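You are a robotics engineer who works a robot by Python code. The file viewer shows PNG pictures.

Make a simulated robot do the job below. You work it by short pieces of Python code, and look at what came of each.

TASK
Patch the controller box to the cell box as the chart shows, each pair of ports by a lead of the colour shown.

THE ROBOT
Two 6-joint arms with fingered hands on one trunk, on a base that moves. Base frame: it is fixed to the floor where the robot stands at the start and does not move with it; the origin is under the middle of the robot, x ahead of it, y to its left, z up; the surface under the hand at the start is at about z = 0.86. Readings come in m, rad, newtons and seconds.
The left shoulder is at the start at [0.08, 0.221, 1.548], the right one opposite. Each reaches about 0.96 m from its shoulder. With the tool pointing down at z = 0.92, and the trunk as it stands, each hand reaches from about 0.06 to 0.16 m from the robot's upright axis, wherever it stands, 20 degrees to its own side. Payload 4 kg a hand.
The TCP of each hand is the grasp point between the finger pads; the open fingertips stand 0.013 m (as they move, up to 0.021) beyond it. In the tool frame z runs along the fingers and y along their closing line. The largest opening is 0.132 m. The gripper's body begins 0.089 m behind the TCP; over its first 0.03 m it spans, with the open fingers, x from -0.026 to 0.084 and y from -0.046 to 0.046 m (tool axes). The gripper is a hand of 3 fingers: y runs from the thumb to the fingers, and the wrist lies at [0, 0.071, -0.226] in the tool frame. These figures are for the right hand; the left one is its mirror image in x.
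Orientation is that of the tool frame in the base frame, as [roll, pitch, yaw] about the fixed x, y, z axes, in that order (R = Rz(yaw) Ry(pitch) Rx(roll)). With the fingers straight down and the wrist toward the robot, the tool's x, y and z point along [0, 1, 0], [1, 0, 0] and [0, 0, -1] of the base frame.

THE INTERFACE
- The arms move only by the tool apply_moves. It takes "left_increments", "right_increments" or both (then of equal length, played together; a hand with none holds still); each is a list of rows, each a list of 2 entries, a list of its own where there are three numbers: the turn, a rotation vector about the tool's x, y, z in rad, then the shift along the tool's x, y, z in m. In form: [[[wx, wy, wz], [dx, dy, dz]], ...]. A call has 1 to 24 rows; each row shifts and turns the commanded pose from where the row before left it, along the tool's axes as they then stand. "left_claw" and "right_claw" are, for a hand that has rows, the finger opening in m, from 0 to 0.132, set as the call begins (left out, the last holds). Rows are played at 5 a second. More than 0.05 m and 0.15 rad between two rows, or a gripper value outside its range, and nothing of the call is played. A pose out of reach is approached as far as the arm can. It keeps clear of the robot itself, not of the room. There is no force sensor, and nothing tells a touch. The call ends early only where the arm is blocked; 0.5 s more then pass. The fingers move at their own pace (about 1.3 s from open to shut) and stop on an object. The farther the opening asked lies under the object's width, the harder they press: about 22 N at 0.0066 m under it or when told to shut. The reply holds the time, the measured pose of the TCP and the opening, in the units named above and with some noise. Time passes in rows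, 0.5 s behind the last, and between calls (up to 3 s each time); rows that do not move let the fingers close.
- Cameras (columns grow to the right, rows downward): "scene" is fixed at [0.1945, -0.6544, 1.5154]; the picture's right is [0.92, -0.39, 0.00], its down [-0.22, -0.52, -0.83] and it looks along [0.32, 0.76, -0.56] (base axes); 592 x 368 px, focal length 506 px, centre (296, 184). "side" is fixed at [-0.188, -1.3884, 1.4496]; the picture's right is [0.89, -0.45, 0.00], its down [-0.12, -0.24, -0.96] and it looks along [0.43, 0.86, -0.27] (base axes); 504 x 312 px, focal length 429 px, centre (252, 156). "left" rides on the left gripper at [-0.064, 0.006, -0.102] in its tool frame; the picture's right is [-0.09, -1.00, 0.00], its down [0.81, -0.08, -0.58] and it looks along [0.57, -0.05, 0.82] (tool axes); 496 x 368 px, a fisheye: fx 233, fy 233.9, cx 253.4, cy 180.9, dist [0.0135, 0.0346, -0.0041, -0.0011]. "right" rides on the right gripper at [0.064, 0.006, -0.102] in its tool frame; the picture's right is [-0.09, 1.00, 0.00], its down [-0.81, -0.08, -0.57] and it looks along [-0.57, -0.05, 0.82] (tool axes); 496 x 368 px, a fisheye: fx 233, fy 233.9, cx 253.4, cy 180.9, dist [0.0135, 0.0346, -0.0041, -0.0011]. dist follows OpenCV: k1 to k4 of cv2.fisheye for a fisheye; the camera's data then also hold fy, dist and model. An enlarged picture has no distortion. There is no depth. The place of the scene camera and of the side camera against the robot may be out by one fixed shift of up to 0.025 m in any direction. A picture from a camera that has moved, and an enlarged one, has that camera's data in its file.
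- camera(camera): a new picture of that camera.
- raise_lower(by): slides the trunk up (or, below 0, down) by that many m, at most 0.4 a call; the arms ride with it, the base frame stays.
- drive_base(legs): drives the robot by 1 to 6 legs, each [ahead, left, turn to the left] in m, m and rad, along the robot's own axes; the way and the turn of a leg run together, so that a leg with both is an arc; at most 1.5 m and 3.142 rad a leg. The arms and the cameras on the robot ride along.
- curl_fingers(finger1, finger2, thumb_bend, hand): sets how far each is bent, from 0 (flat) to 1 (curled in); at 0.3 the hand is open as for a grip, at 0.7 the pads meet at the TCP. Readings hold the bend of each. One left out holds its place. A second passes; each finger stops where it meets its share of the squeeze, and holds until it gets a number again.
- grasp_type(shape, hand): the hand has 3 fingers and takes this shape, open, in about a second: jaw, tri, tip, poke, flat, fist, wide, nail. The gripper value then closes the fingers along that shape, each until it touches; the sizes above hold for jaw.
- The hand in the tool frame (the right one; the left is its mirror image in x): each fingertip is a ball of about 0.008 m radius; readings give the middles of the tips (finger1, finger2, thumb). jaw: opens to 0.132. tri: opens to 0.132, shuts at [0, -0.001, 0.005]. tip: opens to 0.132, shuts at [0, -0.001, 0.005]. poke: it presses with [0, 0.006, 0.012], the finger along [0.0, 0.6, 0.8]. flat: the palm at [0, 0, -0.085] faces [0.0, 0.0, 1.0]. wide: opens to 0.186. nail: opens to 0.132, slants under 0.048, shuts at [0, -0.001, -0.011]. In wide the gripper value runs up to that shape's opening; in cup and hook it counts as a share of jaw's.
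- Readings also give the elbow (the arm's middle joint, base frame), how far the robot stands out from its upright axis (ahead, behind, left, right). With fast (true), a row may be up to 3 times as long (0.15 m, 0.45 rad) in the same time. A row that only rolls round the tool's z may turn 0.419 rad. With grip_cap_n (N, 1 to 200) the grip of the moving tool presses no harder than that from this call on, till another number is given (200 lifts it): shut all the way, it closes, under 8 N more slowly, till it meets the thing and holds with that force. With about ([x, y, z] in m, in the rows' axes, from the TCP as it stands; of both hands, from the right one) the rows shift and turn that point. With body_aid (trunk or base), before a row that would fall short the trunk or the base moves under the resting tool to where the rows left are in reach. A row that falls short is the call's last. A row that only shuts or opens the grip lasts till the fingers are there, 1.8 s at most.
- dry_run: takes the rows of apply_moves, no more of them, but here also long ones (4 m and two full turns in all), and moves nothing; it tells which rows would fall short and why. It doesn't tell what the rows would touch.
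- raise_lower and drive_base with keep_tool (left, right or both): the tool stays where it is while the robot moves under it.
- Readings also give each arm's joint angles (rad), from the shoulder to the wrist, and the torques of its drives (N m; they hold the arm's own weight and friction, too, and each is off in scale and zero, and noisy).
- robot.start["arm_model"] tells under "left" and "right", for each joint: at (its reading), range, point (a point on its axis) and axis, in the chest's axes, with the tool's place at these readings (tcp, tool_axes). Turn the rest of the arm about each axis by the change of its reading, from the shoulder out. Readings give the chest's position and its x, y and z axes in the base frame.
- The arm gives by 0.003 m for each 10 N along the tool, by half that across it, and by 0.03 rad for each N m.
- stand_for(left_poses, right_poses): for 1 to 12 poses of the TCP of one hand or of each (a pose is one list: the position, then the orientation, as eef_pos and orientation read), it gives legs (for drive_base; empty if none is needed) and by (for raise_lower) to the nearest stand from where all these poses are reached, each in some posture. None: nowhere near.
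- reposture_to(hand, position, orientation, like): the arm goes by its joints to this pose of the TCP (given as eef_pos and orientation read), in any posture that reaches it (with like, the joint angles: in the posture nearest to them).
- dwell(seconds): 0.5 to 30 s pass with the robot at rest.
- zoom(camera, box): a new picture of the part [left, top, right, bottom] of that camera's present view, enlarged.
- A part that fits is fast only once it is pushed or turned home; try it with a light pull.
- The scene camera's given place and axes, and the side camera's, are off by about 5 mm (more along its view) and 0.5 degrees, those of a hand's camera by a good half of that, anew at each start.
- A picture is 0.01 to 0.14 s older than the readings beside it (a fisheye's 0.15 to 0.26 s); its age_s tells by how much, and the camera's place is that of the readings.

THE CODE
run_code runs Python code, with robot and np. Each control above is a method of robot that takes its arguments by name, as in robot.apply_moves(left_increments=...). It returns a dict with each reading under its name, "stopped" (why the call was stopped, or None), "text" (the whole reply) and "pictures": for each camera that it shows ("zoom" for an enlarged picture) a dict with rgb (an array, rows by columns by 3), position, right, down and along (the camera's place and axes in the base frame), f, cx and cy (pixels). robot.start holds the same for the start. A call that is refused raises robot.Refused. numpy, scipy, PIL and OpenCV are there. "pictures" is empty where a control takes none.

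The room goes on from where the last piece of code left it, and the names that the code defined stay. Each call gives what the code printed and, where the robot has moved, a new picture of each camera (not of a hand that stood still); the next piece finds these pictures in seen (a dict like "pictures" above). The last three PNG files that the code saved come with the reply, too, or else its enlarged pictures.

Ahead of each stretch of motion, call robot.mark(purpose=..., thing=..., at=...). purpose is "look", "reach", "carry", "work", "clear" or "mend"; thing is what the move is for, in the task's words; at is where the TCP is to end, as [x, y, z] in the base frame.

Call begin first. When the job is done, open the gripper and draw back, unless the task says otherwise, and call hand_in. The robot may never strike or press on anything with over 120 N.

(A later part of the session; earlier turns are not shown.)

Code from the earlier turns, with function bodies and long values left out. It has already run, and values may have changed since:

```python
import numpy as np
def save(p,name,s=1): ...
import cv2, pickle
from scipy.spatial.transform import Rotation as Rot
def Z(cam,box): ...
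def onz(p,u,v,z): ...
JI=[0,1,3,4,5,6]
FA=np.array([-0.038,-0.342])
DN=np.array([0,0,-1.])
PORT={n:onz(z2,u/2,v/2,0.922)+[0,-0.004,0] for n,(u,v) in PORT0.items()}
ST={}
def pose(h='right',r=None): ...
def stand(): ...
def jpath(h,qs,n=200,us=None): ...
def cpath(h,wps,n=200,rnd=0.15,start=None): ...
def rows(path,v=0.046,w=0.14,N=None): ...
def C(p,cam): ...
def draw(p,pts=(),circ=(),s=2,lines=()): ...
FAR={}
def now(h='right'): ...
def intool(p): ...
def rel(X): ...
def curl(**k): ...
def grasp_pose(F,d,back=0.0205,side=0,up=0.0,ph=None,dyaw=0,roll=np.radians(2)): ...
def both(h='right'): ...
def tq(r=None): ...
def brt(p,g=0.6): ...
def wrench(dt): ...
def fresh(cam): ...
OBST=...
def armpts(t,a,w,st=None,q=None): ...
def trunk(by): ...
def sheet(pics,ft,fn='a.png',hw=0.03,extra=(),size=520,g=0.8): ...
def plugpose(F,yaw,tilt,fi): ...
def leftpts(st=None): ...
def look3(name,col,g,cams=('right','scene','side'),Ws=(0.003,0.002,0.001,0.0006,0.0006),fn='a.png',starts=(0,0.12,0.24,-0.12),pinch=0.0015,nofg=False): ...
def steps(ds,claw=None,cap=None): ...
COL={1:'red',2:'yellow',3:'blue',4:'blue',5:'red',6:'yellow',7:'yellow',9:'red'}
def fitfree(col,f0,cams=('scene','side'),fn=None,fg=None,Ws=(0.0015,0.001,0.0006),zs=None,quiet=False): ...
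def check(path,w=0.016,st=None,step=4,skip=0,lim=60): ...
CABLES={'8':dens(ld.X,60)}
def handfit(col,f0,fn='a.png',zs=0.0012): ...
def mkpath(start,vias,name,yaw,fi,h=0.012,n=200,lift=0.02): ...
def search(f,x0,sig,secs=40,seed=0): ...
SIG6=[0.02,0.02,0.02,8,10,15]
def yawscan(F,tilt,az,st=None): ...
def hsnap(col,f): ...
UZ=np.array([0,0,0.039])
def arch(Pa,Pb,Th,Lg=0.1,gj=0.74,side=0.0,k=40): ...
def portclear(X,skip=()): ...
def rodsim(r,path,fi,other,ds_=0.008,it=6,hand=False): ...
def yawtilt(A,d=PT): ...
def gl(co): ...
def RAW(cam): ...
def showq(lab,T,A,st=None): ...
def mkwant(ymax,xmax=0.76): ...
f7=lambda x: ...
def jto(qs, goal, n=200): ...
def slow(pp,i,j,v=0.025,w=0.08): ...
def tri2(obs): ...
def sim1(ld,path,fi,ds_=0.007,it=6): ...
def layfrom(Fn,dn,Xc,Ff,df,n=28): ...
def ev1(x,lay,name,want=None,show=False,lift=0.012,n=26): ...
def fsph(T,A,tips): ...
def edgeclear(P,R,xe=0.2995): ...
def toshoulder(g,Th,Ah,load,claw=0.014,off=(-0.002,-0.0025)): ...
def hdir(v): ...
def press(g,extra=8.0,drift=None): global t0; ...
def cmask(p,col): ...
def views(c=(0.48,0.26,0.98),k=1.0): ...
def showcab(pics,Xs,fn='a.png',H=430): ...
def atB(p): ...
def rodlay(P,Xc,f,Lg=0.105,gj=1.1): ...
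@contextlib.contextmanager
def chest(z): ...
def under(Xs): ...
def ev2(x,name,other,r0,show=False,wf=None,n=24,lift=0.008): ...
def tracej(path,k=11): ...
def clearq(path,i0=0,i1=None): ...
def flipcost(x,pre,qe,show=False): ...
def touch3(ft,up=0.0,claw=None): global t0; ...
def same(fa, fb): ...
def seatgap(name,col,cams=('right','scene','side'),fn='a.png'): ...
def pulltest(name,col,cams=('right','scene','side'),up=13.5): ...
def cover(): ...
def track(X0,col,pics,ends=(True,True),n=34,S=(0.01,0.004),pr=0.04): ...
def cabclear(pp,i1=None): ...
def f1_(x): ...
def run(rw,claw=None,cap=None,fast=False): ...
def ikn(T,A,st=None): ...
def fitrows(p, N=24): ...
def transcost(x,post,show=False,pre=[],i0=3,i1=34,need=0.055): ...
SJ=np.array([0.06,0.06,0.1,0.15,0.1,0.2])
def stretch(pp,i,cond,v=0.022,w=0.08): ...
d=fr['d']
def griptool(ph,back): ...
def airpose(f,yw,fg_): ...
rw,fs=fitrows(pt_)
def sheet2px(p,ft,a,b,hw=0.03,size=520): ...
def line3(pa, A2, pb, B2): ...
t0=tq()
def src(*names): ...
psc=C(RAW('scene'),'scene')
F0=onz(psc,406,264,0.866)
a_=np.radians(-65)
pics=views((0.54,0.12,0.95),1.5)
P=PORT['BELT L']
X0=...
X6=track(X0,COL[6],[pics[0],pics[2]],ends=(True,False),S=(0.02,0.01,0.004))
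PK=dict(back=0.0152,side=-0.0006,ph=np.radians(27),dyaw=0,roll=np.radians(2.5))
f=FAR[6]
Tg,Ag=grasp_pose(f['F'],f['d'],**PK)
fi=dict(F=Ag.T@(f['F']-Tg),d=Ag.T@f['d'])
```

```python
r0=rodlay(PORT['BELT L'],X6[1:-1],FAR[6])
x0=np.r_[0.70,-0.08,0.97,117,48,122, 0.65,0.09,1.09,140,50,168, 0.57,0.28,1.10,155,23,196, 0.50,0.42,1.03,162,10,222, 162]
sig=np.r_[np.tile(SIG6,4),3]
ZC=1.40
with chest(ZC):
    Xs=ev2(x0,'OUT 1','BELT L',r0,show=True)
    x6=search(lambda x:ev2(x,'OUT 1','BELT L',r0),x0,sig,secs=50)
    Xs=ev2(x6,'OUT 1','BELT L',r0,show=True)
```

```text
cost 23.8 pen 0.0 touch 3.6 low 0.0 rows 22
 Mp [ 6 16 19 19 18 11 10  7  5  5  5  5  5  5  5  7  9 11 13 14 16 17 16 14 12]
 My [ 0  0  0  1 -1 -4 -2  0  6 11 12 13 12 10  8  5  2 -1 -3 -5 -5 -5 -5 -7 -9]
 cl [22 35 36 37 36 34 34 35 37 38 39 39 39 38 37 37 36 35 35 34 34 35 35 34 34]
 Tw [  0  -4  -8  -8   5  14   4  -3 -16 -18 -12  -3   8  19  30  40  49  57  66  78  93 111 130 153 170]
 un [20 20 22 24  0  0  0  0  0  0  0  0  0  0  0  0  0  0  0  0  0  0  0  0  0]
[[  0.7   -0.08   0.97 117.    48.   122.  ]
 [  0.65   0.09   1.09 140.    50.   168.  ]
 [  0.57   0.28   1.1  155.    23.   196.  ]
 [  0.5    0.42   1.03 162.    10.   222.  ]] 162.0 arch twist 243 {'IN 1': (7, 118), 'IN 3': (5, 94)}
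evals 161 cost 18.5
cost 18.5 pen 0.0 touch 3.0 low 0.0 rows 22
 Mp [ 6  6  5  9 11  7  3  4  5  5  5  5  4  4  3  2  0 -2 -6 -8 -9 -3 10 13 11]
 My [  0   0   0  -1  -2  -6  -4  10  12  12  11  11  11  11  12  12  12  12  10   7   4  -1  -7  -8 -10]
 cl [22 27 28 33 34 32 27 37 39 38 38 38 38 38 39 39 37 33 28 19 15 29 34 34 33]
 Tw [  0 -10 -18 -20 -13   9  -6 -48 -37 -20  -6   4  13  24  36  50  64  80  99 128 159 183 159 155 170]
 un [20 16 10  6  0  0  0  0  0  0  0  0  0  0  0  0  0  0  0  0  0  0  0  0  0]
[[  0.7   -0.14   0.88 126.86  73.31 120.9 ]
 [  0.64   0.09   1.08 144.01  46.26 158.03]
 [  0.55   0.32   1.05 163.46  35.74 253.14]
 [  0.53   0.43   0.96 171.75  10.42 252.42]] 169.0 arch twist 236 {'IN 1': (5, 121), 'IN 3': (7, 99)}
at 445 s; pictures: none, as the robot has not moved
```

```python
T,A=both(); print(np.array(ST['right_joint angles'])[JI].round(2), SJ)
CABLES['6']=X6
ret=[(T-0.05*A[:,2]+[0,0,0.004],A),(T-0.07*A[:,2]+[0,0,0.05],A)]
pr=cpath('right',ret,start=(T,A)); print(check(pr,skip=0))
qa=ikn(*ret[-1]); dz=1.5273-ZC
H=(Tg+[0,0,0.035+dz],Ag); qh=ikn(*H); print(qa[JI].round(2),qh[JI].round(2))
x0=np.r_[(0.67*qa+0.33*qh)[JI],(0.33*qa+0.67*qh)[JI]]
qs=transcost(x0,[qh],show=True,pre=[qa])
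xt=search(lambda x:transcost(x,[qh],pre=[qa]),x0,np.tile(SJ,2)[:12] if len(SJ)==6 else SJ[:12],secs=25)
qs=transcost(xt,[qh],show=True,pre=[qa]); p=jpath('right',qs,200); tracej(p); print(check(p))
```

```text
[-0.96  0.15  1.52 -0.95 -1.74 -1.02] [0.06 0.06 0.1  0.15 0.1  0.2 ]
margin (0.05, 199, 5) body 0.15 dq 0.02 rows 4 qend [-1.    0.15  1.84 -1.03 -1.96 -1.28] {'cell': (23, 'B0', 0), 'ctrl': (36, 'B0', 0), 'cab8': (12, 'cam', 0), 'cab9': (29, 'B0', 0), 'cab7': (-6, 'T0', 32), 'cab6': (9, 'A0', 20)}
[-1.    0.15  1.84 -1.03 -1.96 -1.28] [-0.26  0.21  1.46 -0.68 -0.95  2.47]
len 0.66 rot 4.11 clear 0.067
evals 1555 cost 41.2
len 0.52 rot 4.11 clear 0.055
0 [0.464 0.25  0.965] z [ 0.44  0.04 -0.9 ] W [0.34 0.3  1.16]
19 [0.443 0.249 1.051] z [ 0.43  0.03 -0.9 ] W [0.32 0.31 1.24]
39 [0.44  0.245 1.075] z [ 0.46  0.05 -0.89] W [0.31 0.3  1.27]
59 [0.474 0.22  1.061] z [ 0.64  0.09 -0.77] W [0.32 0.27 1.24]
79 [0.516 0.16  1.057] z [ 0.85 -0.03 -0.52] W [0.34 0.23 1.2 ]
99 [0.543 0.107 1.065] z [ 0.92 -0.25 -0.31] W [0.36 0.2  1.19]
119 [0.568 0.072 1.063] z [ 0.87 -0.45 -0.2 ] W [0.39 0.19 1.17]
139 [0.59  0.036 1.054] z [ 0.75 -0.64 -0.17] W [0.43 0.17 1.16]
159 [ 0.605 -0.008  1.048] z [ 0.58 -0.79 -0.2 ] W [0.46 0.14 1.16]
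179 [ 0.623 -0.05   1.04 ] z [ 0.41 -0.85 -0.32] W [0.49 0.11 1.16]
199 [ 0.648 -0.092  1.038] z [ 0.3  -0.84 -0.45] W [0.52 0.06 1.17]
margin (0.06, 40, 5) body 0.13 dq 0.14 rows 33 qend [-0.26  0.21  1.46 -0.68 -0.95  2.47] {'cell': (23, 'B0', 0), 'ctrl': (36, 'B0', 0), 'cab8': (12, 'cam', 0), 'cab9': (30, 'B0', 0), 'cab7': (-4, 'T0', 4), 'cab6': (9, 'T0', 4)}
at 445 s; pictures: none, as the robot has not moved
```

```python
robot.mark(purpose='clear',thing='yellow lead: plug in BELT L',at=ret[-1][0].tolist())
run(rows(pr,v=0.026,w=0.1),claw=0.02,cap=10); print(ST['right_eef_pos'])
save(np.hstack([cv2.resize(brt(p,0.8)['rgb'],(690,430)) for p in views((0.47,0.26,0.98),1.0)[::2]]),'a.png')
```

```text
[0.4327, 0.2455, 1.0793]
at 447 s; pictures: scene, right, side, a.png
```

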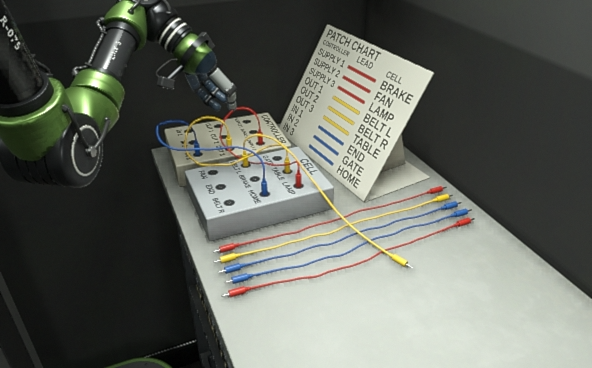

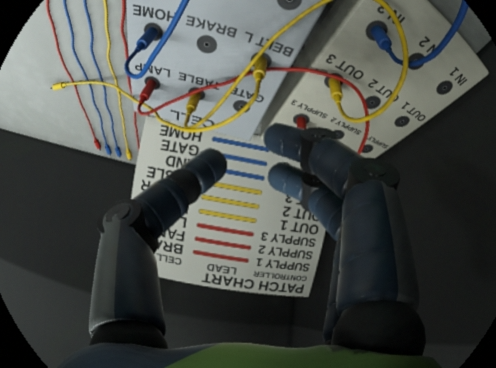

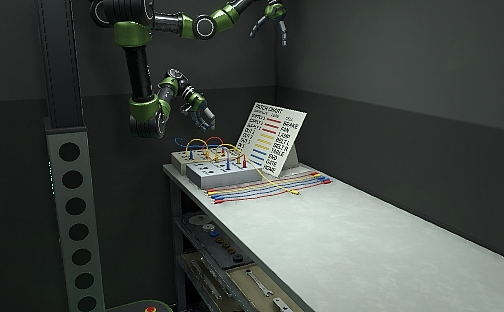

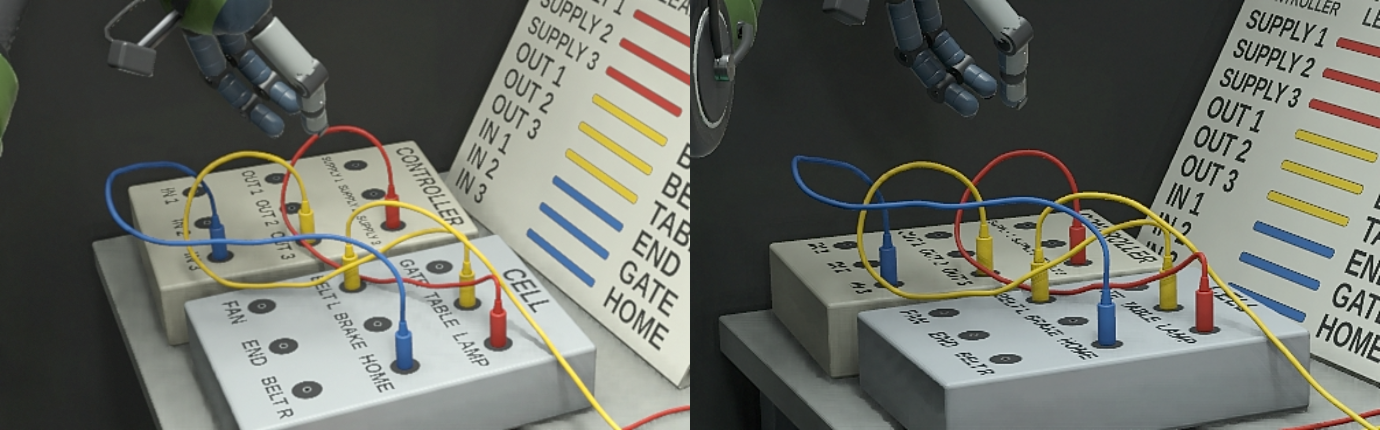

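```python
Tg,Ag=grasp_pose(FAR[6]['F'],FAR[6]['d'],**PK)
H=(Tg+[0,0,0.022+dz],Ag); qh=ikn(*H)
qs=transcost(xt,[qh],show=True,pre=[np.array(ST['right_joint angles'])]); p=jto(qs,H); rw,fs=fitrows(p); print(len(rw),fs,check(p))
d=robot.dry_run(right_increments=rw); print(d['text'][:200]); assert 'every row is in reach' in d['text']
robot.mark(purpose='reach',thing='yellow lead: other plug',at=Tg.tolist())
run(rw,claw=0.0125,cap=10,fast=fs); print(ST['right_eef_pos'],H[0],stand())
T,A=both(); trunk(float(Tg[2]+0.02-T[2])); print(ST['right_eef_pos'],stand(),np.array(ST['right_joint angles']).round(2))
fh=handfit(COL[6],FAR[6])
```

```text
Traceback (most recent call last):
  File "code349", line 3, in <module>
    qs=transcost(xt,[qh],show=True,pre=[np.array(ST['right_joint angles'])]); p=jto(qs,H); rw,fs=fitrows(p); print(len(rw),fs,check(p))
  File "code316", line 2, in transcost
    qs=pre+[np.insert(v,2,0) for v in x.reshape(-1,6)]+post; p=jpath('right',qs,40); Ts=np.array([t for t,_ in p]); ln=np.linalg.norm(np.diff(Ts,axis=0),axis=1).sum()
                                                               ~~~~~^^^^^^^^^^^^^^^
  File "code10", line 28, in jpath
    f=PchipInterpolator(us,Q) if len(Q)>2 else (lambda u:Q[0]+u*(Q[1]-Q[0]))
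      ~~~~~~~~~~~~~~~~~^^^^^^
ValueError: `x` must be strictly increasing sequence.
at 447 s; pictures: none, as the robot has not moved
```

```python
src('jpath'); print(xt.reshape(-1,6).round(2), qh, ST['right_joint angles'])
```

```text
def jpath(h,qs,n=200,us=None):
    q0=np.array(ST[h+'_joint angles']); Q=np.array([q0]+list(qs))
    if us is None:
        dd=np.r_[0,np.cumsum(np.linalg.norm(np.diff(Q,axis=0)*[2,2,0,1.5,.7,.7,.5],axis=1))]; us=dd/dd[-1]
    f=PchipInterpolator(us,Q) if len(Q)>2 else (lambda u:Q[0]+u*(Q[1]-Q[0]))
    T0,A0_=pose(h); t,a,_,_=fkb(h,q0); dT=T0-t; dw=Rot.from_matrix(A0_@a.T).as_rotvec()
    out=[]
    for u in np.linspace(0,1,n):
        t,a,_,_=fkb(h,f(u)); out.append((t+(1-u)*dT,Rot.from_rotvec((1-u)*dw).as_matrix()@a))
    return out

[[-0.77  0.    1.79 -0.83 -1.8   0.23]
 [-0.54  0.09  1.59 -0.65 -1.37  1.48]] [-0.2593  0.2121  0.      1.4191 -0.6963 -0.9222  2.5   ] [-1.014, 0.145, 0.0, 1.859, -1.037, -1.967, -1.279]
at 447 s; pictures: none, as the robot has not moved
```

```python
qs=transcost(xt,[qh],show=True); p=jto(qs,H); rw,fs=fitrows(p); print(len(rw),fs,check(p))
d=robot.dry_run(right_increments=rw); print(d['text'][:200]); assert 'every row is in reach' in d['text']
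robot.mark(purpose='reach',thing='yellow lead: other plug',at=Tg.tolist())
run(rw,claw=0.0125,cap=10,fast=fs); print(ST['right_eef_pos'],H[0],stand())
T,A=both(); trunk(float(Tg[2]+0.02-T[2])); print(ST['right_eef_pos'],stand(),np.array(ST['right_joint angles']).round(2))
fh=handfit(COL[6],FAR[6])
```

```text
len 0.41 rot 4.00 clear 0.055
24 True margin (0.05, 0, 5) body 0.13 dq 0.09 rows 30 qend [-0.26  0.21  1.42 -0.7  -0.92  2.5 ] {'cab8': (30, 'cam', 68), 'cab7': (48, 'B0', 36), 'cab6': (41, 'B0', 40)}
every row is in reach
right fingertips at the last pose, as now bent (base frame): [[0.64, -0.108, 1.039], [0.628, -0.102, 1.02], [0.664, -0.087, 1.017]]
[0.6487, -0.0924, 1.0264] [ 0.6483 -0.0918  1.025 ] (0.0045, 0.1637, 0.002, 1.5267)
[0.6469, -0.0941, 0.8956] (0.0042, 0.1644, 0.002, 1.3962) [-0.26  0.2   0.    1.45 -0.7  -0.94  2.49]
plug [ 0.6533 -0.1041  0.8642] yaw -67.9 [(35, 47)] rel [ 11.24  -2.05 -23.54]
at 454 s; pictures: scene, right, left, side, a.png
```

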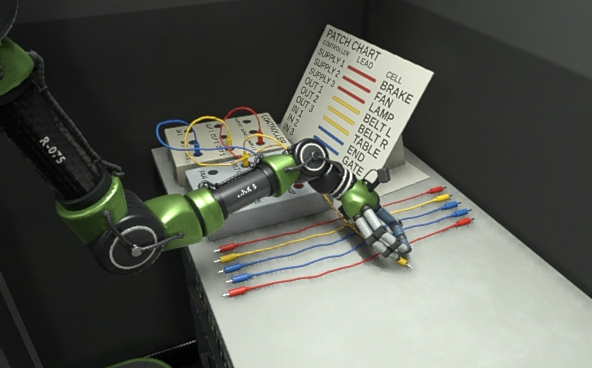

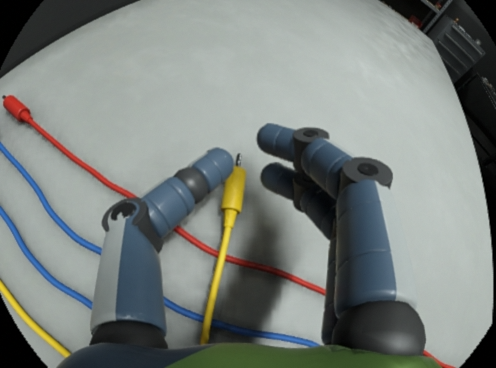

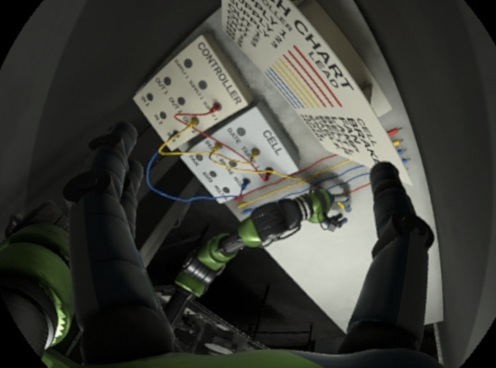

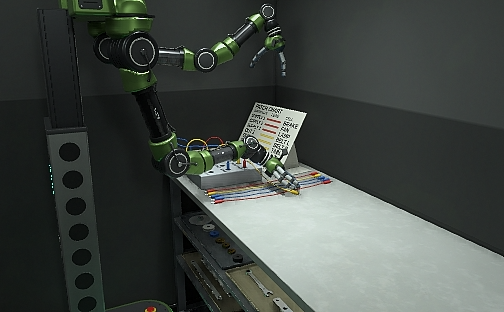

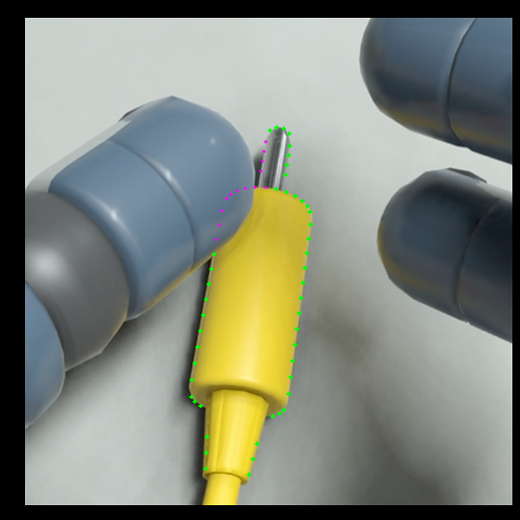

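```python
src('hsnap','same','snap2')
touch3(fh,up=0); fh2=handfit(COL[6],fh)
```

```text
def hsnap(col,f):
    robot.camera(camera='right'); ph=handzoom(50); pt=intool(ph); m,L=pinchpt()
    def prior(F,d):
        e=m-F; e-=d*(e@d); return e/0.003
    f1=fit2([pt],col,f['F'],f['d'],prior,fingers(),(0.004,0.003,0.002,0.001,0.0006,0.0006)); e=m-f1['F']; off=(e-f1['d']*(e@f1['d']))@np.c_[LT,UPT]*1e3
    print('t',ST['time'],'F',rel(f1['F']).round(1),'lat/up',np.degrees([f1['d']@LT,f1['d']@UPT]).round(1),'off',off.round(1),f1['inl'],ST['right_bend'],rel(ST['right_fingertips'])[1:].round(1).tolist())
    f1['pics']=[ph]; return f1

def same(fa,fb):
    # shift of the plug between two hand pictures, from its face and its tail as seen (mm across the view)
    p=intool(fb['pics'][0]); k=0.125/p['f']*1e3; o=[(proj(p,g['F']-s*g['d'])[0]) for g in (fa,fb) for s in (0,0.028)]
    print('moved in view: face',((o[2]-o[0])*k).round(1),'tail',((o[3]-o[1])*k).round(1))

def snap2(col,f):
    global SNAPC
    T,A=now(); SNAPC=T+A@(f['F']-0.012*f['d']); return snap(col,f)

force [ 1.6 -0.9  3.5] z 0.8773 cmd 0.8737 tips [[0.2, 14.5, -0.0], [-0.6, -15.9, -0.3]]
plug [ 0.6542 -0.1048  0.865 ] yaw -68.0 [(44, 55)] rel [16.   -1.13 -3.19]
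at 456 s; pictures: scene, right, side, a.png
```

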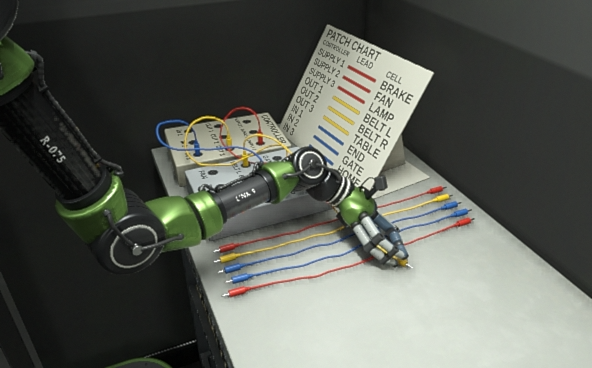

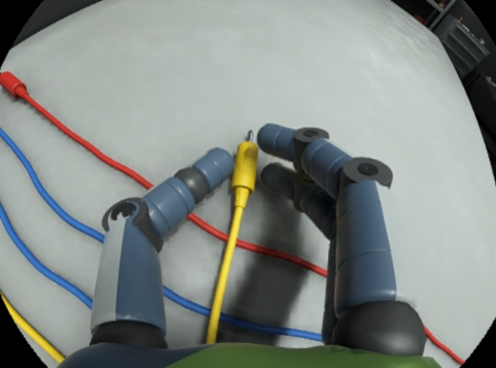

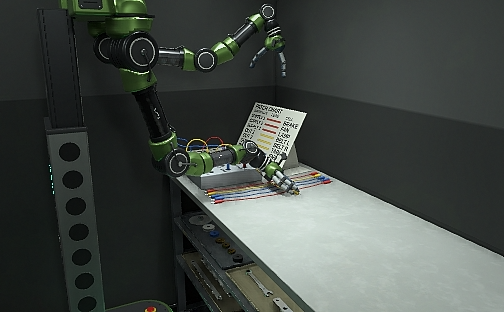

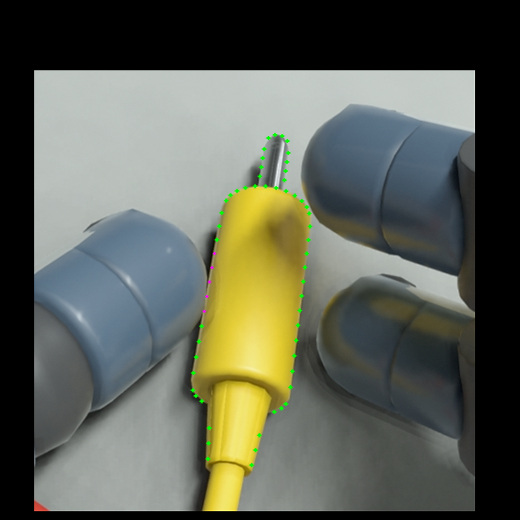

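```python
curl(finger2=0.705,thumb_bend=0.69)
tn,an=now(); f_=dict(F=an.T@(fh2['F']-tn),d=an.T@fh2['d']); f1=hsnap(COL[6],f_); print(wrench(tq()-t0).round(1))
sheet([intool(f1['pics'][0])],f1,'a.png')
```

```text
bend [0.66, 0.67, 0.67] tips rel [[9.48, 6.52, 20.04], [1.76, 14.06, -0.51], [-0.74, -13.6, 0.37]] w 0.0138
t 457.1 F [16.  -1.5 -2.4] lat/up [-3.  -1.4] off [0.9 1.9] [(35, 49)] [0.66, 0.67, 0.67] [[1.8, 14.1, -0.5], [-0.7, -13.6, 0.4]]
[-0.5  0.4  5.3]
at 457 s; pictures: scene, side, a.png
```

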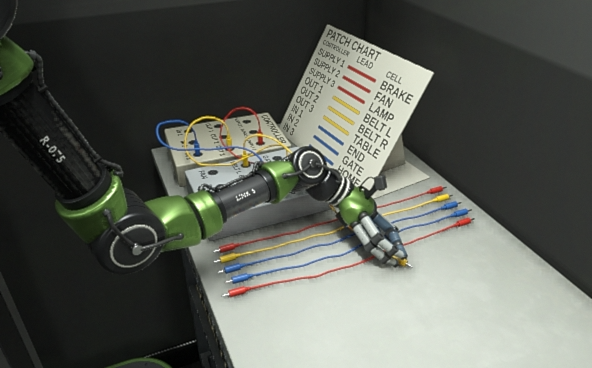

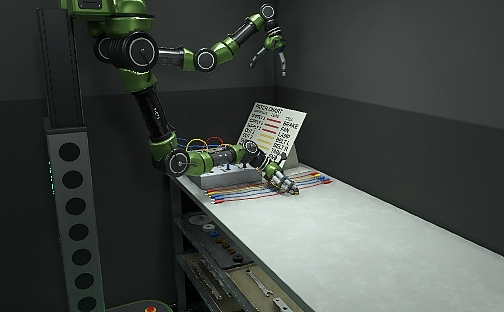

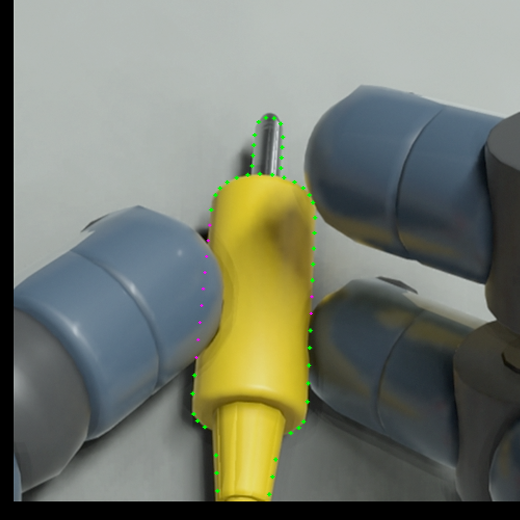

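```python
robot.mark(purpose='carry',thing='yellow lead: other plug to OUT 1',at=plugpose(PORT['OUT 1']+[0,0,0.0255],165,0,f1)[0].tolist())
steps([(0,0,1.3),(0,0,0.9),(0,0,1.1),(0,0,2),(0,0,3),(0,0,4)])
f2=hsnap(COL[6],f1); same(f1,f2); sheet([intool(f2['pics'][0])],f2,'a.png'); print(wrench(tq()-t0).round(1))
```

```text
t 458.8 F [16.2 -0.5 -2.4] lat/up [ 0.6 -0.8] off [0.8 1.8] [(33, 45)] [0.66, 0.68, 0.69] [[1.8, 12.6, -1.4], [1.0, -12.4, 0.6]]
moved in view: face [0.9 0.2] tail [-0.9 -0.1]
[ 1.  -0.7 -0.8]
at 459 s; pictures: scene, right, side, a.png
```

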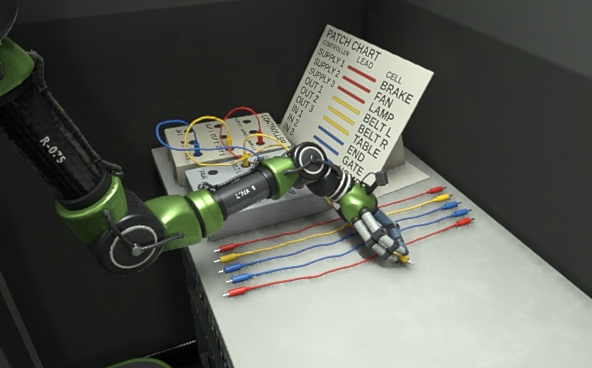

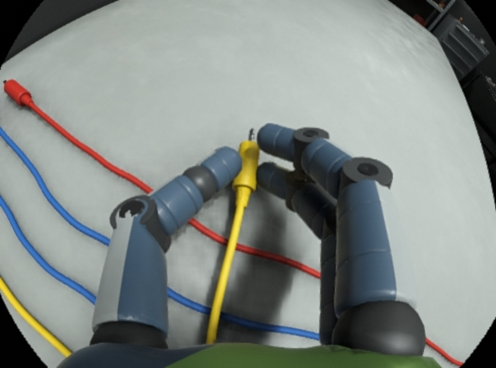

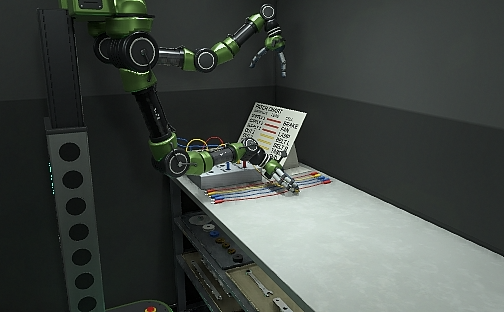

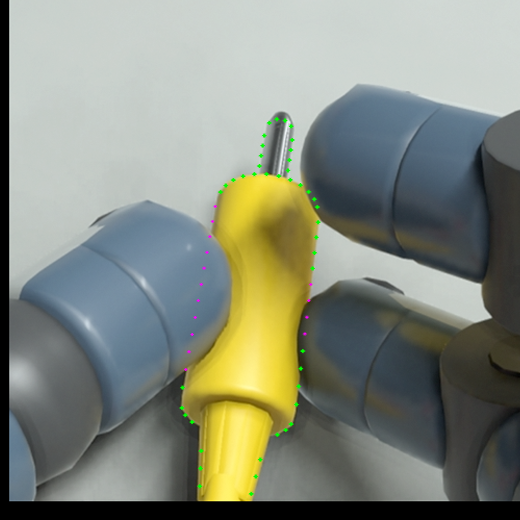

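```python
CABLES.pop('6',None)
pics=views((0.46,0.28,0.98),1.0)
for k in '789': CABLES[k]=track(CABLES[k],COL[int(k)],pics,S=(0.02,0.01,0.004))
showcab(pics,list(CABLES.values())); cover()
```

```text
Traceback (most recent call last):
  File "code355", line 3, in <module>
    for k in '789': CABLES[k]=track(CABLES[k],COL[int(k)],pics,S=(0.02,0.01,0.004))
                                              ~~~^^^^^^^^
KeyError: 8
at 459 s; pictures: 1889_zoom.png, 1891_zoom.png, 1892_zoom.png
```

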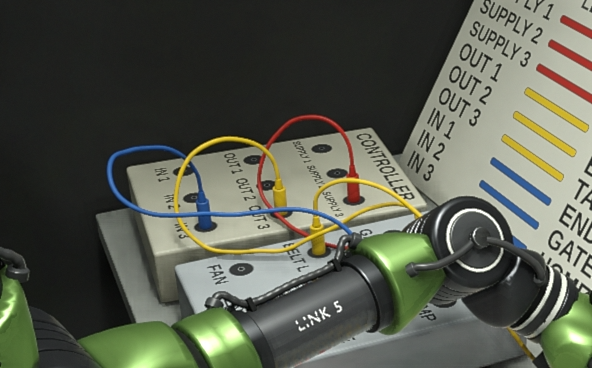

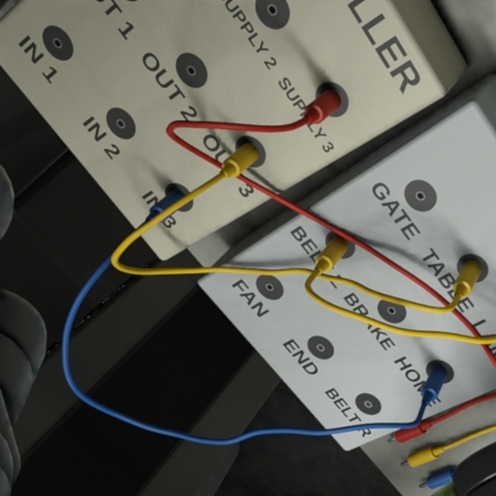

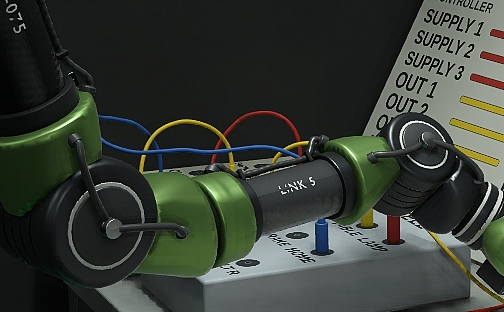

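```python
print(COL); COL[8]=COL[3]; COL[9]=COL[1]; COL[7]=COL[6]
pics=views((0.46,0.28,0.98),1.35)
for k in '789': CABLES[k]=track(CABLES[k],COL[int(k)],pics[:2],S=(0.02,0.01,0.004))
showcab(pics,list(CABLES.values())); cover()
```

```text
{1: 'red', 2: 'yellow', 3: 'blue', 4: 'blue', 5: 'red', 6: 'yellow', 7: 'yellow', 9: 'red'}
8 {'END': (4, 93)}
9 {'BELT L': (12, 2), 'OUT 2': (19, 59)}
7 {'BELT L': (2, 56), 'FAN': (20, 8)}
at 459 s; pictures: a.png
```

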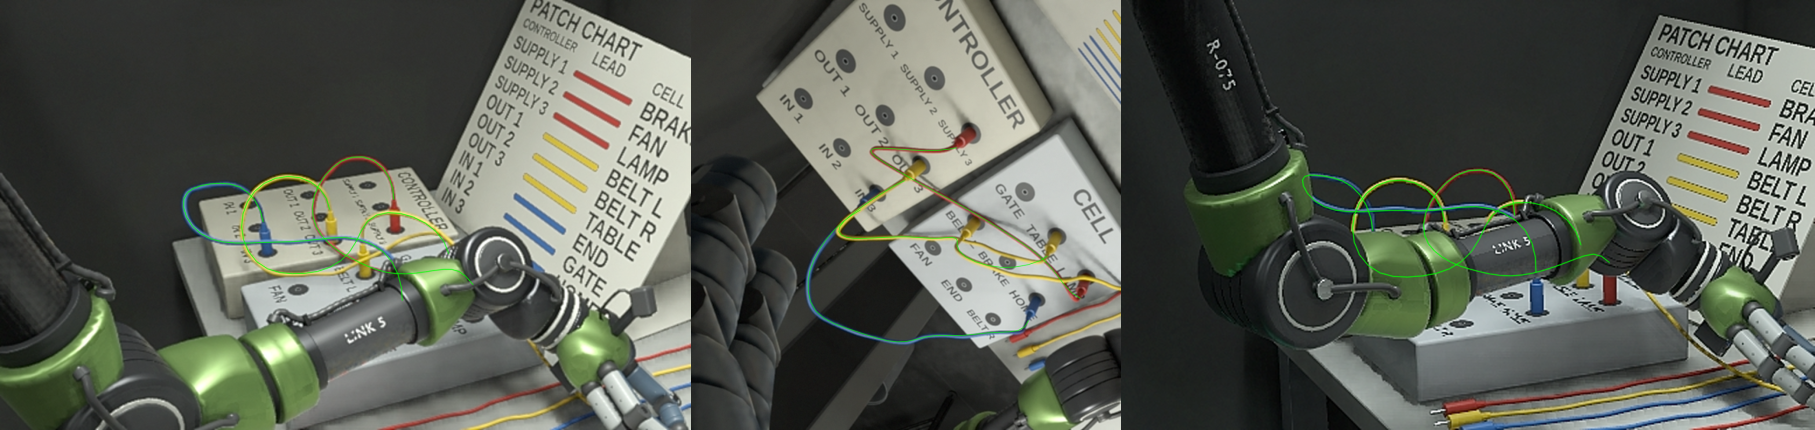

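```python
fi=dict(F=f2['F'],d=f2['d']); start=both(); Fw=dict(F=start[0]+start[1]@fi['F'],d=start[1]@fi['d'])
r0=rodlay(PORT['BELT L'],X6[1:-1],Fw)
x1=np.r_[0.70,-0.12,0.92,122,62,121, 0.645,0.09,1.085,142,48,162, 0.56,0.30,1.08,160,28,215, 0.50,0.43,1.02,166,10,235, 165]
Xs=ev2(x1,'OUT 1','BELT L',r0,show=True,lift=0.005)
pp=mkpath(start,x1[:-1].reshape(-1,6),'OUT 1',x1[-1],fi,lift=0.005); print(check(pp)); print(cabclear(pp)[::10].round(0))
showcab(pics,[Xs[i] for i in (8,14,20,-1)])
```

```text
cost 18.2 pen 0.0 touch 0.5 low 0.0 rows 21
 Mp [13 13 11 12 12 10  6  4  5  4  4  5  4  4  4  5  6  8 10 12 14 15 15 14 11]
 My [-1 -1 -2 -1 -1 -2 -2  7 11 12 12 12 11 10  9  7  5  1 -3 -5 -6 -6 -6 -7 -9]
 cl [27 33 33 33 33 32 29 31 35 36 36 37 36 36 36 35 35 34 33 32 32 33 33 32 31]
 Tw [  0  -2  -1 -10 -12  -6 -11 -38 -40 -31 -19  -7   3  14  26  40  53  66  76  87 101 116 132 153 170]
 un [3 4 3 1 0 0 0 0 0 0 0 0 0 0 0 0 0 0 0 0 0 0 0 0 0]
[[  0.7   -0.12   0.92 122.    62.   121.  ]
 [  0.64   0.09   1.08 142.    48.   162.  ]
 [  0.56   0.3    1.08 160.    28.   215.  ]
 [  0.5    0.43   1.02 166.    10.   235.  ]] 165.0 arch twist 237 {'IN 1': (5, 121), 'IN 3': (7, 98)}
margin (0.27, 112, 5) body 0.21 dq 0.10 rows 21 qend [-0.71  0.86  0.76  0.91 -1.46  2.22] {'cell': (36, 'flange', 0), 'ctrl': (23, 'B0', 199), 'table': (9, 'T0', 0), 'left': (9, 'T2', 199), 'leftarm': (22, 'wrist', 176), 'cab8': (37, 'wrist', 0), 'cab9': (20, 'A2', 199)}
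[ 30.  71. 116. 160. 174. 166. 166. 165. 162. 157. 150. 135. 113. 102. 104.  71.  42.  39.  39.  37.]
at 459 s; pictures: a.png
```

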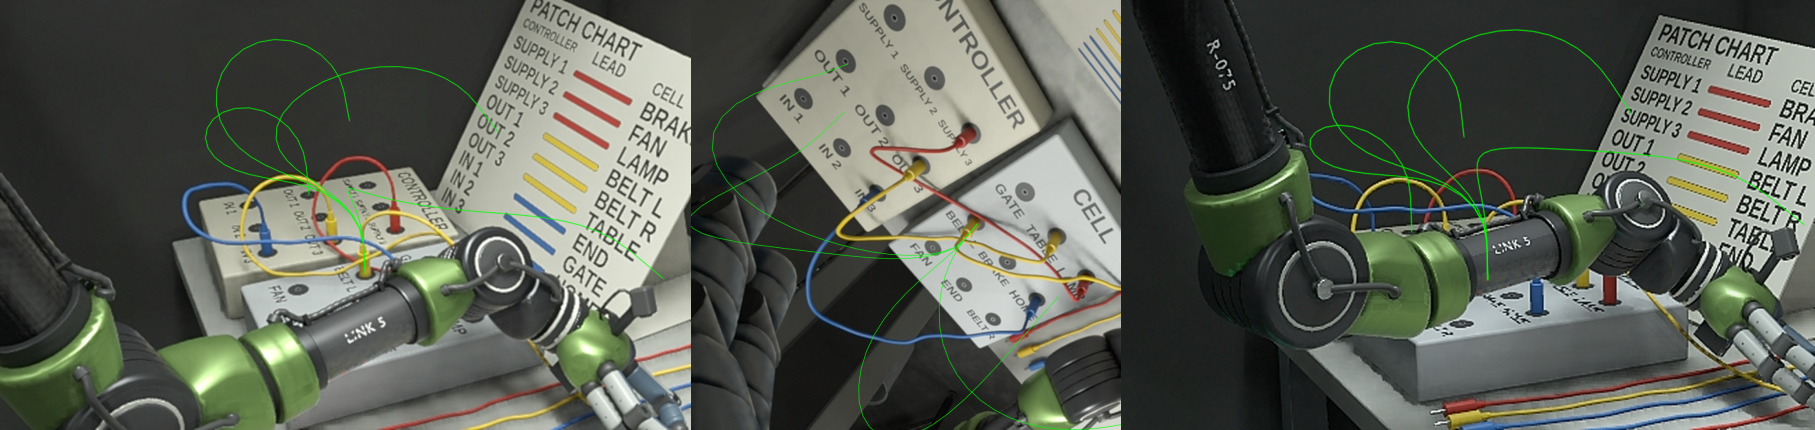

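```python
print(OBST); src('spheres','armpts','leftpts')
print(ST['left_eef_pos'],ST['left_elbow'] if 'left_elbow' in ST else [k for k in ST if 'elbow' in k])
pl=fresh('left'); 
pz=C(Z('scene',[120,60,320,184]),'scene'); pw=Z('left',[90,0,290,150])
W=[np.array([[x,0.52,z] for x in (0.3,0.9)]) for z in (0.86,)]
save(np.hstack([cv2.resize(draw(brt(pz,0.5),lines=W),(772,480)),cv2.resize(draw(brt(C(pw,'left'),0.5),lines=W),(640,480))]),'a.png')
```

```text
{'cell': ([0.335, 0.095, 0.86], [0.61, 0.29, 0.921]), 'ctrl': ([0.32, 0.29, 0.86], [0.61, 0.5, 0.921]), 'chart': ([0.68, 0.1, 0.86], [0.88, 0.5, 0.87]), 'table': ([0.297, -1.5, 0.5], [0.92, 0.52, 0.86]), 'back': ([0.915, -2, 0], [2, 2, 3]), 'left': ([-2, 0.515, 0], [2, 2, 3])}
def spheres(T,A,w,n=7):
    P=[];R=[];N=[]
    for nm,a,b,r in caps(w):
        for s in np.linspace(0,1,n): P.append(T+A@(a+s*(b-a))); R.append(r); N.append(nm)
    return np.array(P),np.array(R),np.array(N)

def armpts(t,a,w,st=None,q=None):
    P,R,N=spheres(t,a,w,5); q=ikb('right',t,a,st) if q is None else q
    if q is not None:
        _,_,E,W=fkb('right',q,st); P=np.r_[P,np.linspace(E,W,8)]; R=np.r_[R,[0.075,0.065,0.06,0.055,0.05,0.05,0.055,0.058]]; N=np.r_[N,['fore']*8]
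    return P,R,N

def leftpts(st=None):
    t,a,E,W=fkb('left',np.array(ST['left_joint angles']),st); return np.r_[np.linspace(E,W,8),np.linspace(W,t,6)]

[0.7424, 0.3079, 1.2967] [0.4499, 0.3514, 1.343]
at 459 s; pictures: a.png
```

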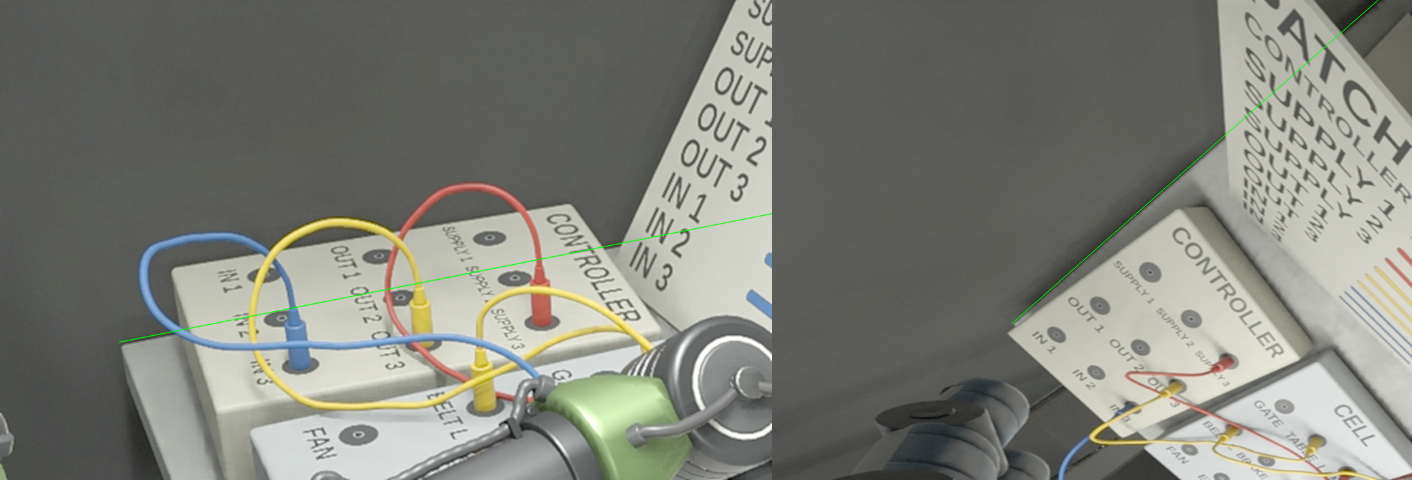

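```python
LP=leftpts(); print(LP[[0,7,13]].round(3))
def armgap(pp,idx):
    for i in idx:
        t,a=pp[i]; P,R,N=armpts(t,a,0.01); D=np.linalg.norm(P[:,None]-LP[None],axis=2); j,k=np.unravel_index((D-R[:,None]).argmin(),D.shape)
        print(i,t.round(3),N[j],P[j].round(3),'r',R[j],'left',k,LP[k].round(3),'centre dist %.3f'%D[j,k])
armgap(pp,range(100,200,10))
print(robot.dry_run(right_increments=rows(pp))['text'][:300])
```

```text
[[0.45  0.35  1.344]
 [0.737 0.323 1.533]
 [0.737 0.307 1.297]]
100 [0.63  0.11  1.103] cam [0.651 0.091 1.238] r 0.018 left 13 [0.737 0.307 1.297] centre dist 0.240
110 [0.615 0.152 1.102] cam [0.648 0.126 1.233] r 0.018 left 13 [0.737 0.307 1.297] centre dist 0.211
120 [0.599 0.194 1.101] cam [0.646 0.163 1.227] r 0.018 left 13 [0.737 0.307 1.297] centre dist 0.185
130 [0.583 0.235 1.1  ] cam [0.643 0.201 1.22 ] r 0.018 left 13 [0.737 0.307 1.297] centre dist 0.162
140 [0.568 0.277 1.099] cam [0.639 0.241 1.211] r 0.018 left 13 [0.737 0.307 1.297] centre dist 0.146
150 [0.552 0.317 1.088] cam [0.634 0.285 1.194] r 0.018 left 13 [0.737 0.307 1.297] centre dist 0.148
160 [0.536 0.355 1.071] wrist [0.585 0.223 1.26 ] r 0.058 left 13 [0.737 0.307 1.297] centre dist 0.178
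170 [0.521 0.394 1.053] wrist [0.588 0.272 1.244] r 0.058 left 13 [0.737 0.307 1.297] centre dist 0.162
180 [0.503 0.43  1.034] wrist [0.589 0.321 1.225] r 0.058 left 13 [0.737 0.307 1.297] centre dist 0.165
190 [0.478 0.45  1.002] fore [0.502 0.298 1.191] r 0.05 left 0 [0.45  0.35  1.344] centre dist 0.170
every row is in reach
right fingertips at the last pose, as now bent (base frame): [[0.483, 0.442, 0.954], [0.46, 0.44, 0.961], [0.468, 0.464, 0.962]]
at 459 s; pictures: scene, side
```

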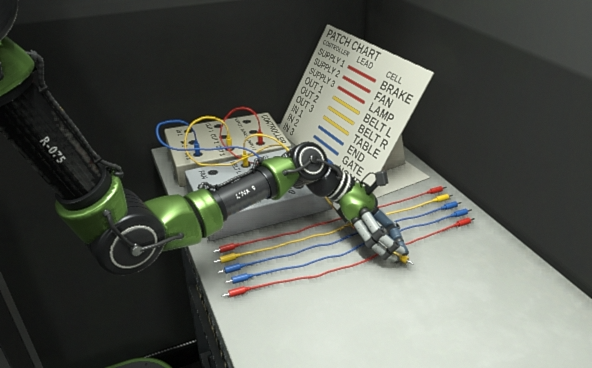

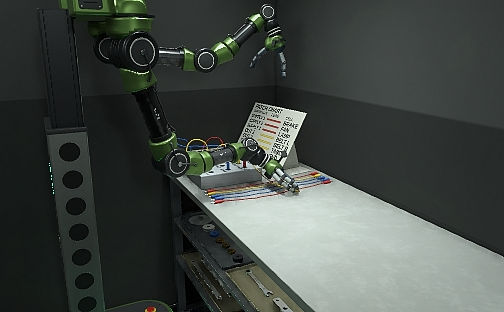

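```python
print(ST['left_fingertips'])
x1=np.r_[0.70,-0.12,0.92,122,62,121, 0.64,0.09,1.08,142,48,162, 0.55,0.30,1.065,160,28,215, 0.495,0.43,1.0,165,10,235, 165]
Xs=ev2(x1,'OUT 1','BELT L',r0,show=True,lift=0.005)
pp=mkpath(start,x1[:-1].reshape(-1,6),'OUT 1',x1[-1],fi,lift=0.005); print(check(pp)); print(cabclear(pp)[::10].round(0))
LF=np.array(ST['left_fingertips']); print(min((np.linalg.norm(armpts(t,a,0.01)[0][:,None]-LF[None],axis=2).min(1)-armpts(t,a,0.01)[1]).min() for t,a in pp[100::4]))
i_=stretch(pp,0,lambda T:T[:,1]>0.12,v=0.024)
f3=hsnap(COL[6],f2); same(f2,f3); sheet([intool(f3['pics'][0])],f3,'a.png')
```

```text
[[-0.0117, 0.0736, 0.0055], [0.0117, 0.0742, 0.0055], [-0.0005, -0.0754, 0.0039]]
cost 17.8 pen 0.0 touch 0.5 low 0.0 rows 20
 Mp [13 13 11 12 12 10  6  4  5  4  4  4  4  3  3  4  5  7  9 11 13 15 15 14 11]
 My [-1 -1 -2 -1 -1 -2 -2  7 11 12 12 12 12 11 10  8  5  1 -4 -7 -8 -7 -6 -7 -9]
 cl [27 33 33 33 33 32 29 30 35 36 36 36 36 35 35 35 35 34 32 31 32 32 33 32 31]
 Tw [  0  -2  -1  -9 -12  -6 -11 -39 -42 -34 -22 -10   0  10  22  35  49  63  75  88 104 120 134 153 170]
 un [3 4 3 1 0 0 0 0 0 0 0 0 0 0 0 0 0 0 0 0 0 0 0 0 0]
[[  0.7   -0.12   0.92 122.    62.   121.  ]
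 [  0.64   0.09   1.08 142.    48.   162.  ]
 [  0.55   0.3    1.06 160.    28.   215.  ]
 [  0.5    0.43   1.   165.    10.   235.  ]] 165.0 arch twist 237 {'IN 1': (5, 121), 'IN 3': (7, 98)}
margin (0.28, 112, 5) body 0.21 dq 0.10 rows 21 qend [-0.71  0.86  0.76  0.91 -1.46  2.22] {'cell': (36, 'flange', 0), 'ctrl': (23, 'B0', 199), 'table': (9, 'T0', 0), 'left': (9, 'T2', 199), 'leftarm': (37, 'wrist', 176), 'cab8': (37, 'wrist', 0), 'cab9': (19, 'A0', 172)}
[ 30.  71. 116. 160. 174. 165. 164. 161. 157. 151. 142. 125. 101.  87.  88.  54.  24.  21.  26.  36.]
Traceback (most recent call last):
  File "code79", line 3, in armpts
    P,R,N=spheres(t,a,w,5); q=ikb('right',t,a,st) if q is None else q
                              ~~~^^^^^^^^^^^^^^^^
  File "code115", line 4, in ikb
    ss=[q for q in sols(h,T,A,st) if q[5]*BR>0]
                   ~~~~^^^^^^^^^^
  File "code9", line 5, in sols
    Rb=Rz(st[2]); return ikc(h,Rb.T@(np.array(T)-[st[0],st[1],st[3]]),Rb.T@A)
                         ~~~^^^^^^^^^^^^^^^^^^^^^^^^^^^^^^^^^^^^^^^^^^^^^^^^^
  File "code6", line 16, in ikc
    if abs(c)>1: return []
       ^^^^^^^^
ValueError: The truth value of an array with more than one element is ambiguous. Use a.any() or a.all()
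at 459 s; pictures: none, as the robot has not moved
```

```python
LF=np.linalg.norm(FA)
tl_,al_=pose('left'); lf_=tl_+np.array(ST['left_fingertips'])@al_.T; print(lf_.round(3))
cl_=min((np.linalg.norm(armpts(t,a,0.01)[0][:,None]-lf_[None],axis=2).min(1)-armpts(t,a,0.01)[1]).min() for t,a in pp[100::4]); print(cl_); assert cl_>0.03
i_=stretch(pp,0,lambda T:T[:,1]>0.14,v=0.024)
f3=hsnap(COL[6],f2); same(f2,f3); sheet([intool(f3['pics'][0])],f3,'a.png')
```

```text
[[0.695 0.365 1.31 ]
 [0.68  0.347 1.311]
 [0.797 0.261 1.274]]
0.08591844439462865
at 108 [0.6118, 0.1425, 1.0955] 21 rows
t 463.5 F [16.7 -1.3 -3. ] lat/up [-3.6  3.7] off [0.6 4.6] [(33, 41)] [0.66, 0.68, 0.68] [[0.8, 12.8, -0.4], [-0.9, -12.1, 1.3]]
moved in view: face [-0.8 -0.3] tail [0.5 1. ]
at 464 s; pictures: scene, right, side, a.png
```

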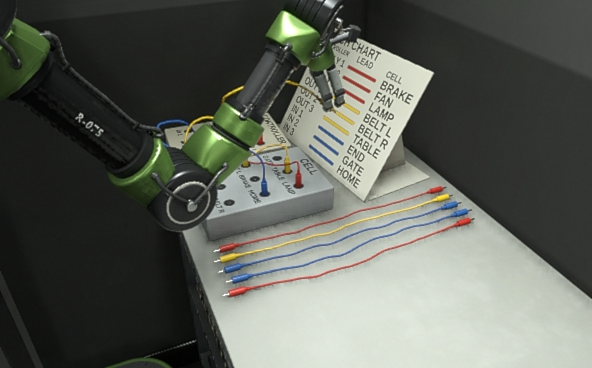

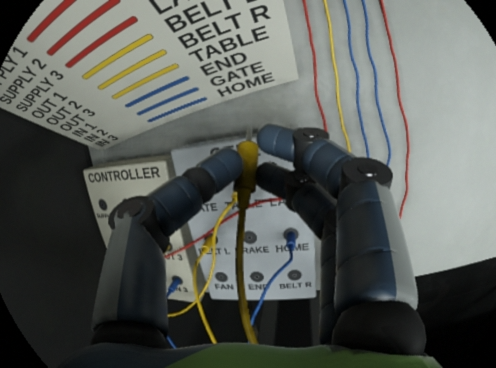

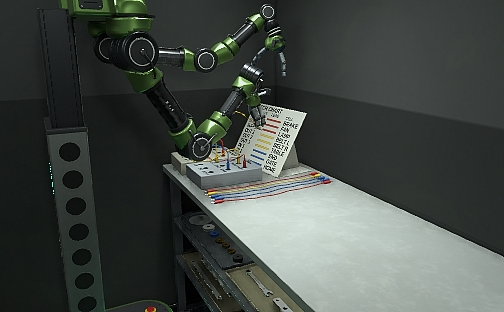

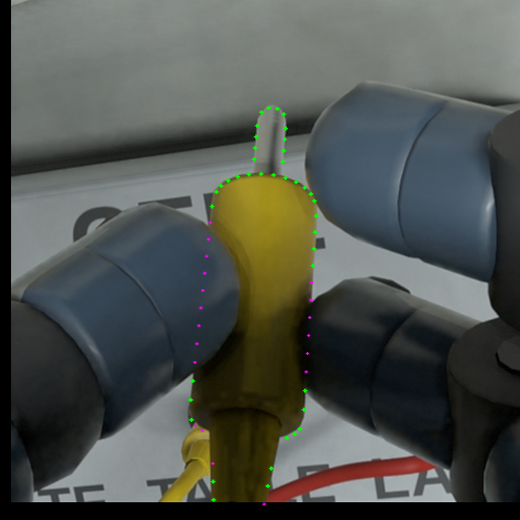

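```python
i_=stretch(pp,i_,lambda T:T[:,1]>9,v=0.024)
print(stand()); g=look3('OUT 1',COL[6],dict(F=f3['F'],d=f3['d']),cams=('right','scene','side','left'))
```

```text
at 199 [0.4707, 0.4535, 0.9651] 19 rows
(0.0052, 0.1657, 0.002, 1.397)
right 6 discs [ 3.  -0.7  1.3  0.1 -0.9  0.8] rms 0.56
scores [np.float32(73.9), np.float32(73.9), np.float32(73.8), np.float32(73.9)]
OUT 1 tip-port [ 1.09 -1.76 10.89] lean deg [9.2 0.7] [(28, 36), (19, 35), (26, 39), (2, 12)] sd [0.03 0.03 0.04] | in hand [17.08 -0.93 -1.96] [-2.5  8. ] pinch over face 16.7 off [0.6 4.8] hand-read [ 0.4 -2.3 -1.6]
at 469 s; pictures: scene, right, side
```

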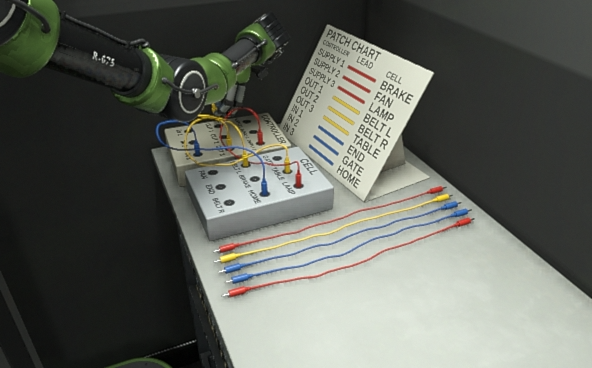

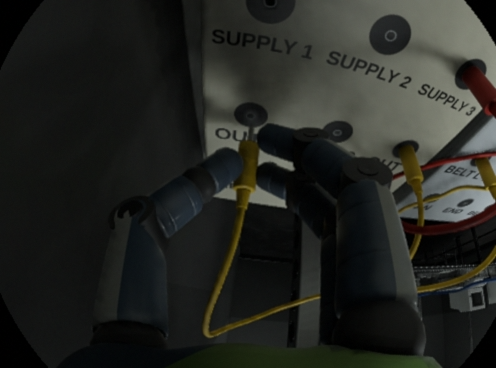

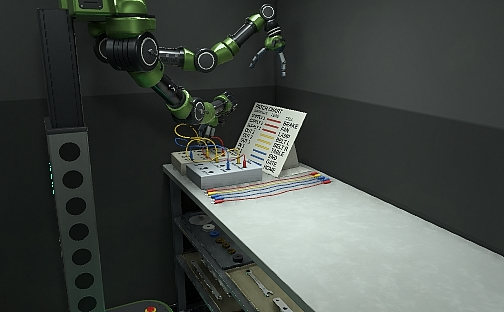

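View /tmp/a.png

```text
The path /tmp/a.png does not exist. Please provide a valid path.
```

```python
g=look3('OUT 1',COL[6],g,cams=('right','scene','side'))
T,A=both(); R_=Rot.from_rotvec(np.cross(g['d'],DN)).as_matrix(); Th,Ah=g['hand']
for dep in (-0.003,0.008,0.015): showq('upright %.3f'%dep,T+(PORT['OUT 1']-[0,0,dep]+R_@(Th-g['tip'])-Th),R_@A)
```

```text
right 6 discs [ 3.  -0.6  1.3  0.1 -0.9  0.8] rms 0.56
scores [np.float32(66.6), np.float32(66.5), np.float32(66.6), np.float32(66.5)]
OUT 1 tip-port [ 0.99 -1.77 10.85] lean deg [9.  0.7] [(29, 36), (18, 36), (27, 39)] sd [0.04 0.03 0.04] | in hand [17.11 -0.91 -2.02] [-2.4  7.8] pinch over face 16.7 off [0.6 4.8] hand-read [ 0.4 -2.3 -1.6]
upright -0.003         
upright 0.008          
upright 0.015
at 469 s; pictures: a.png
```

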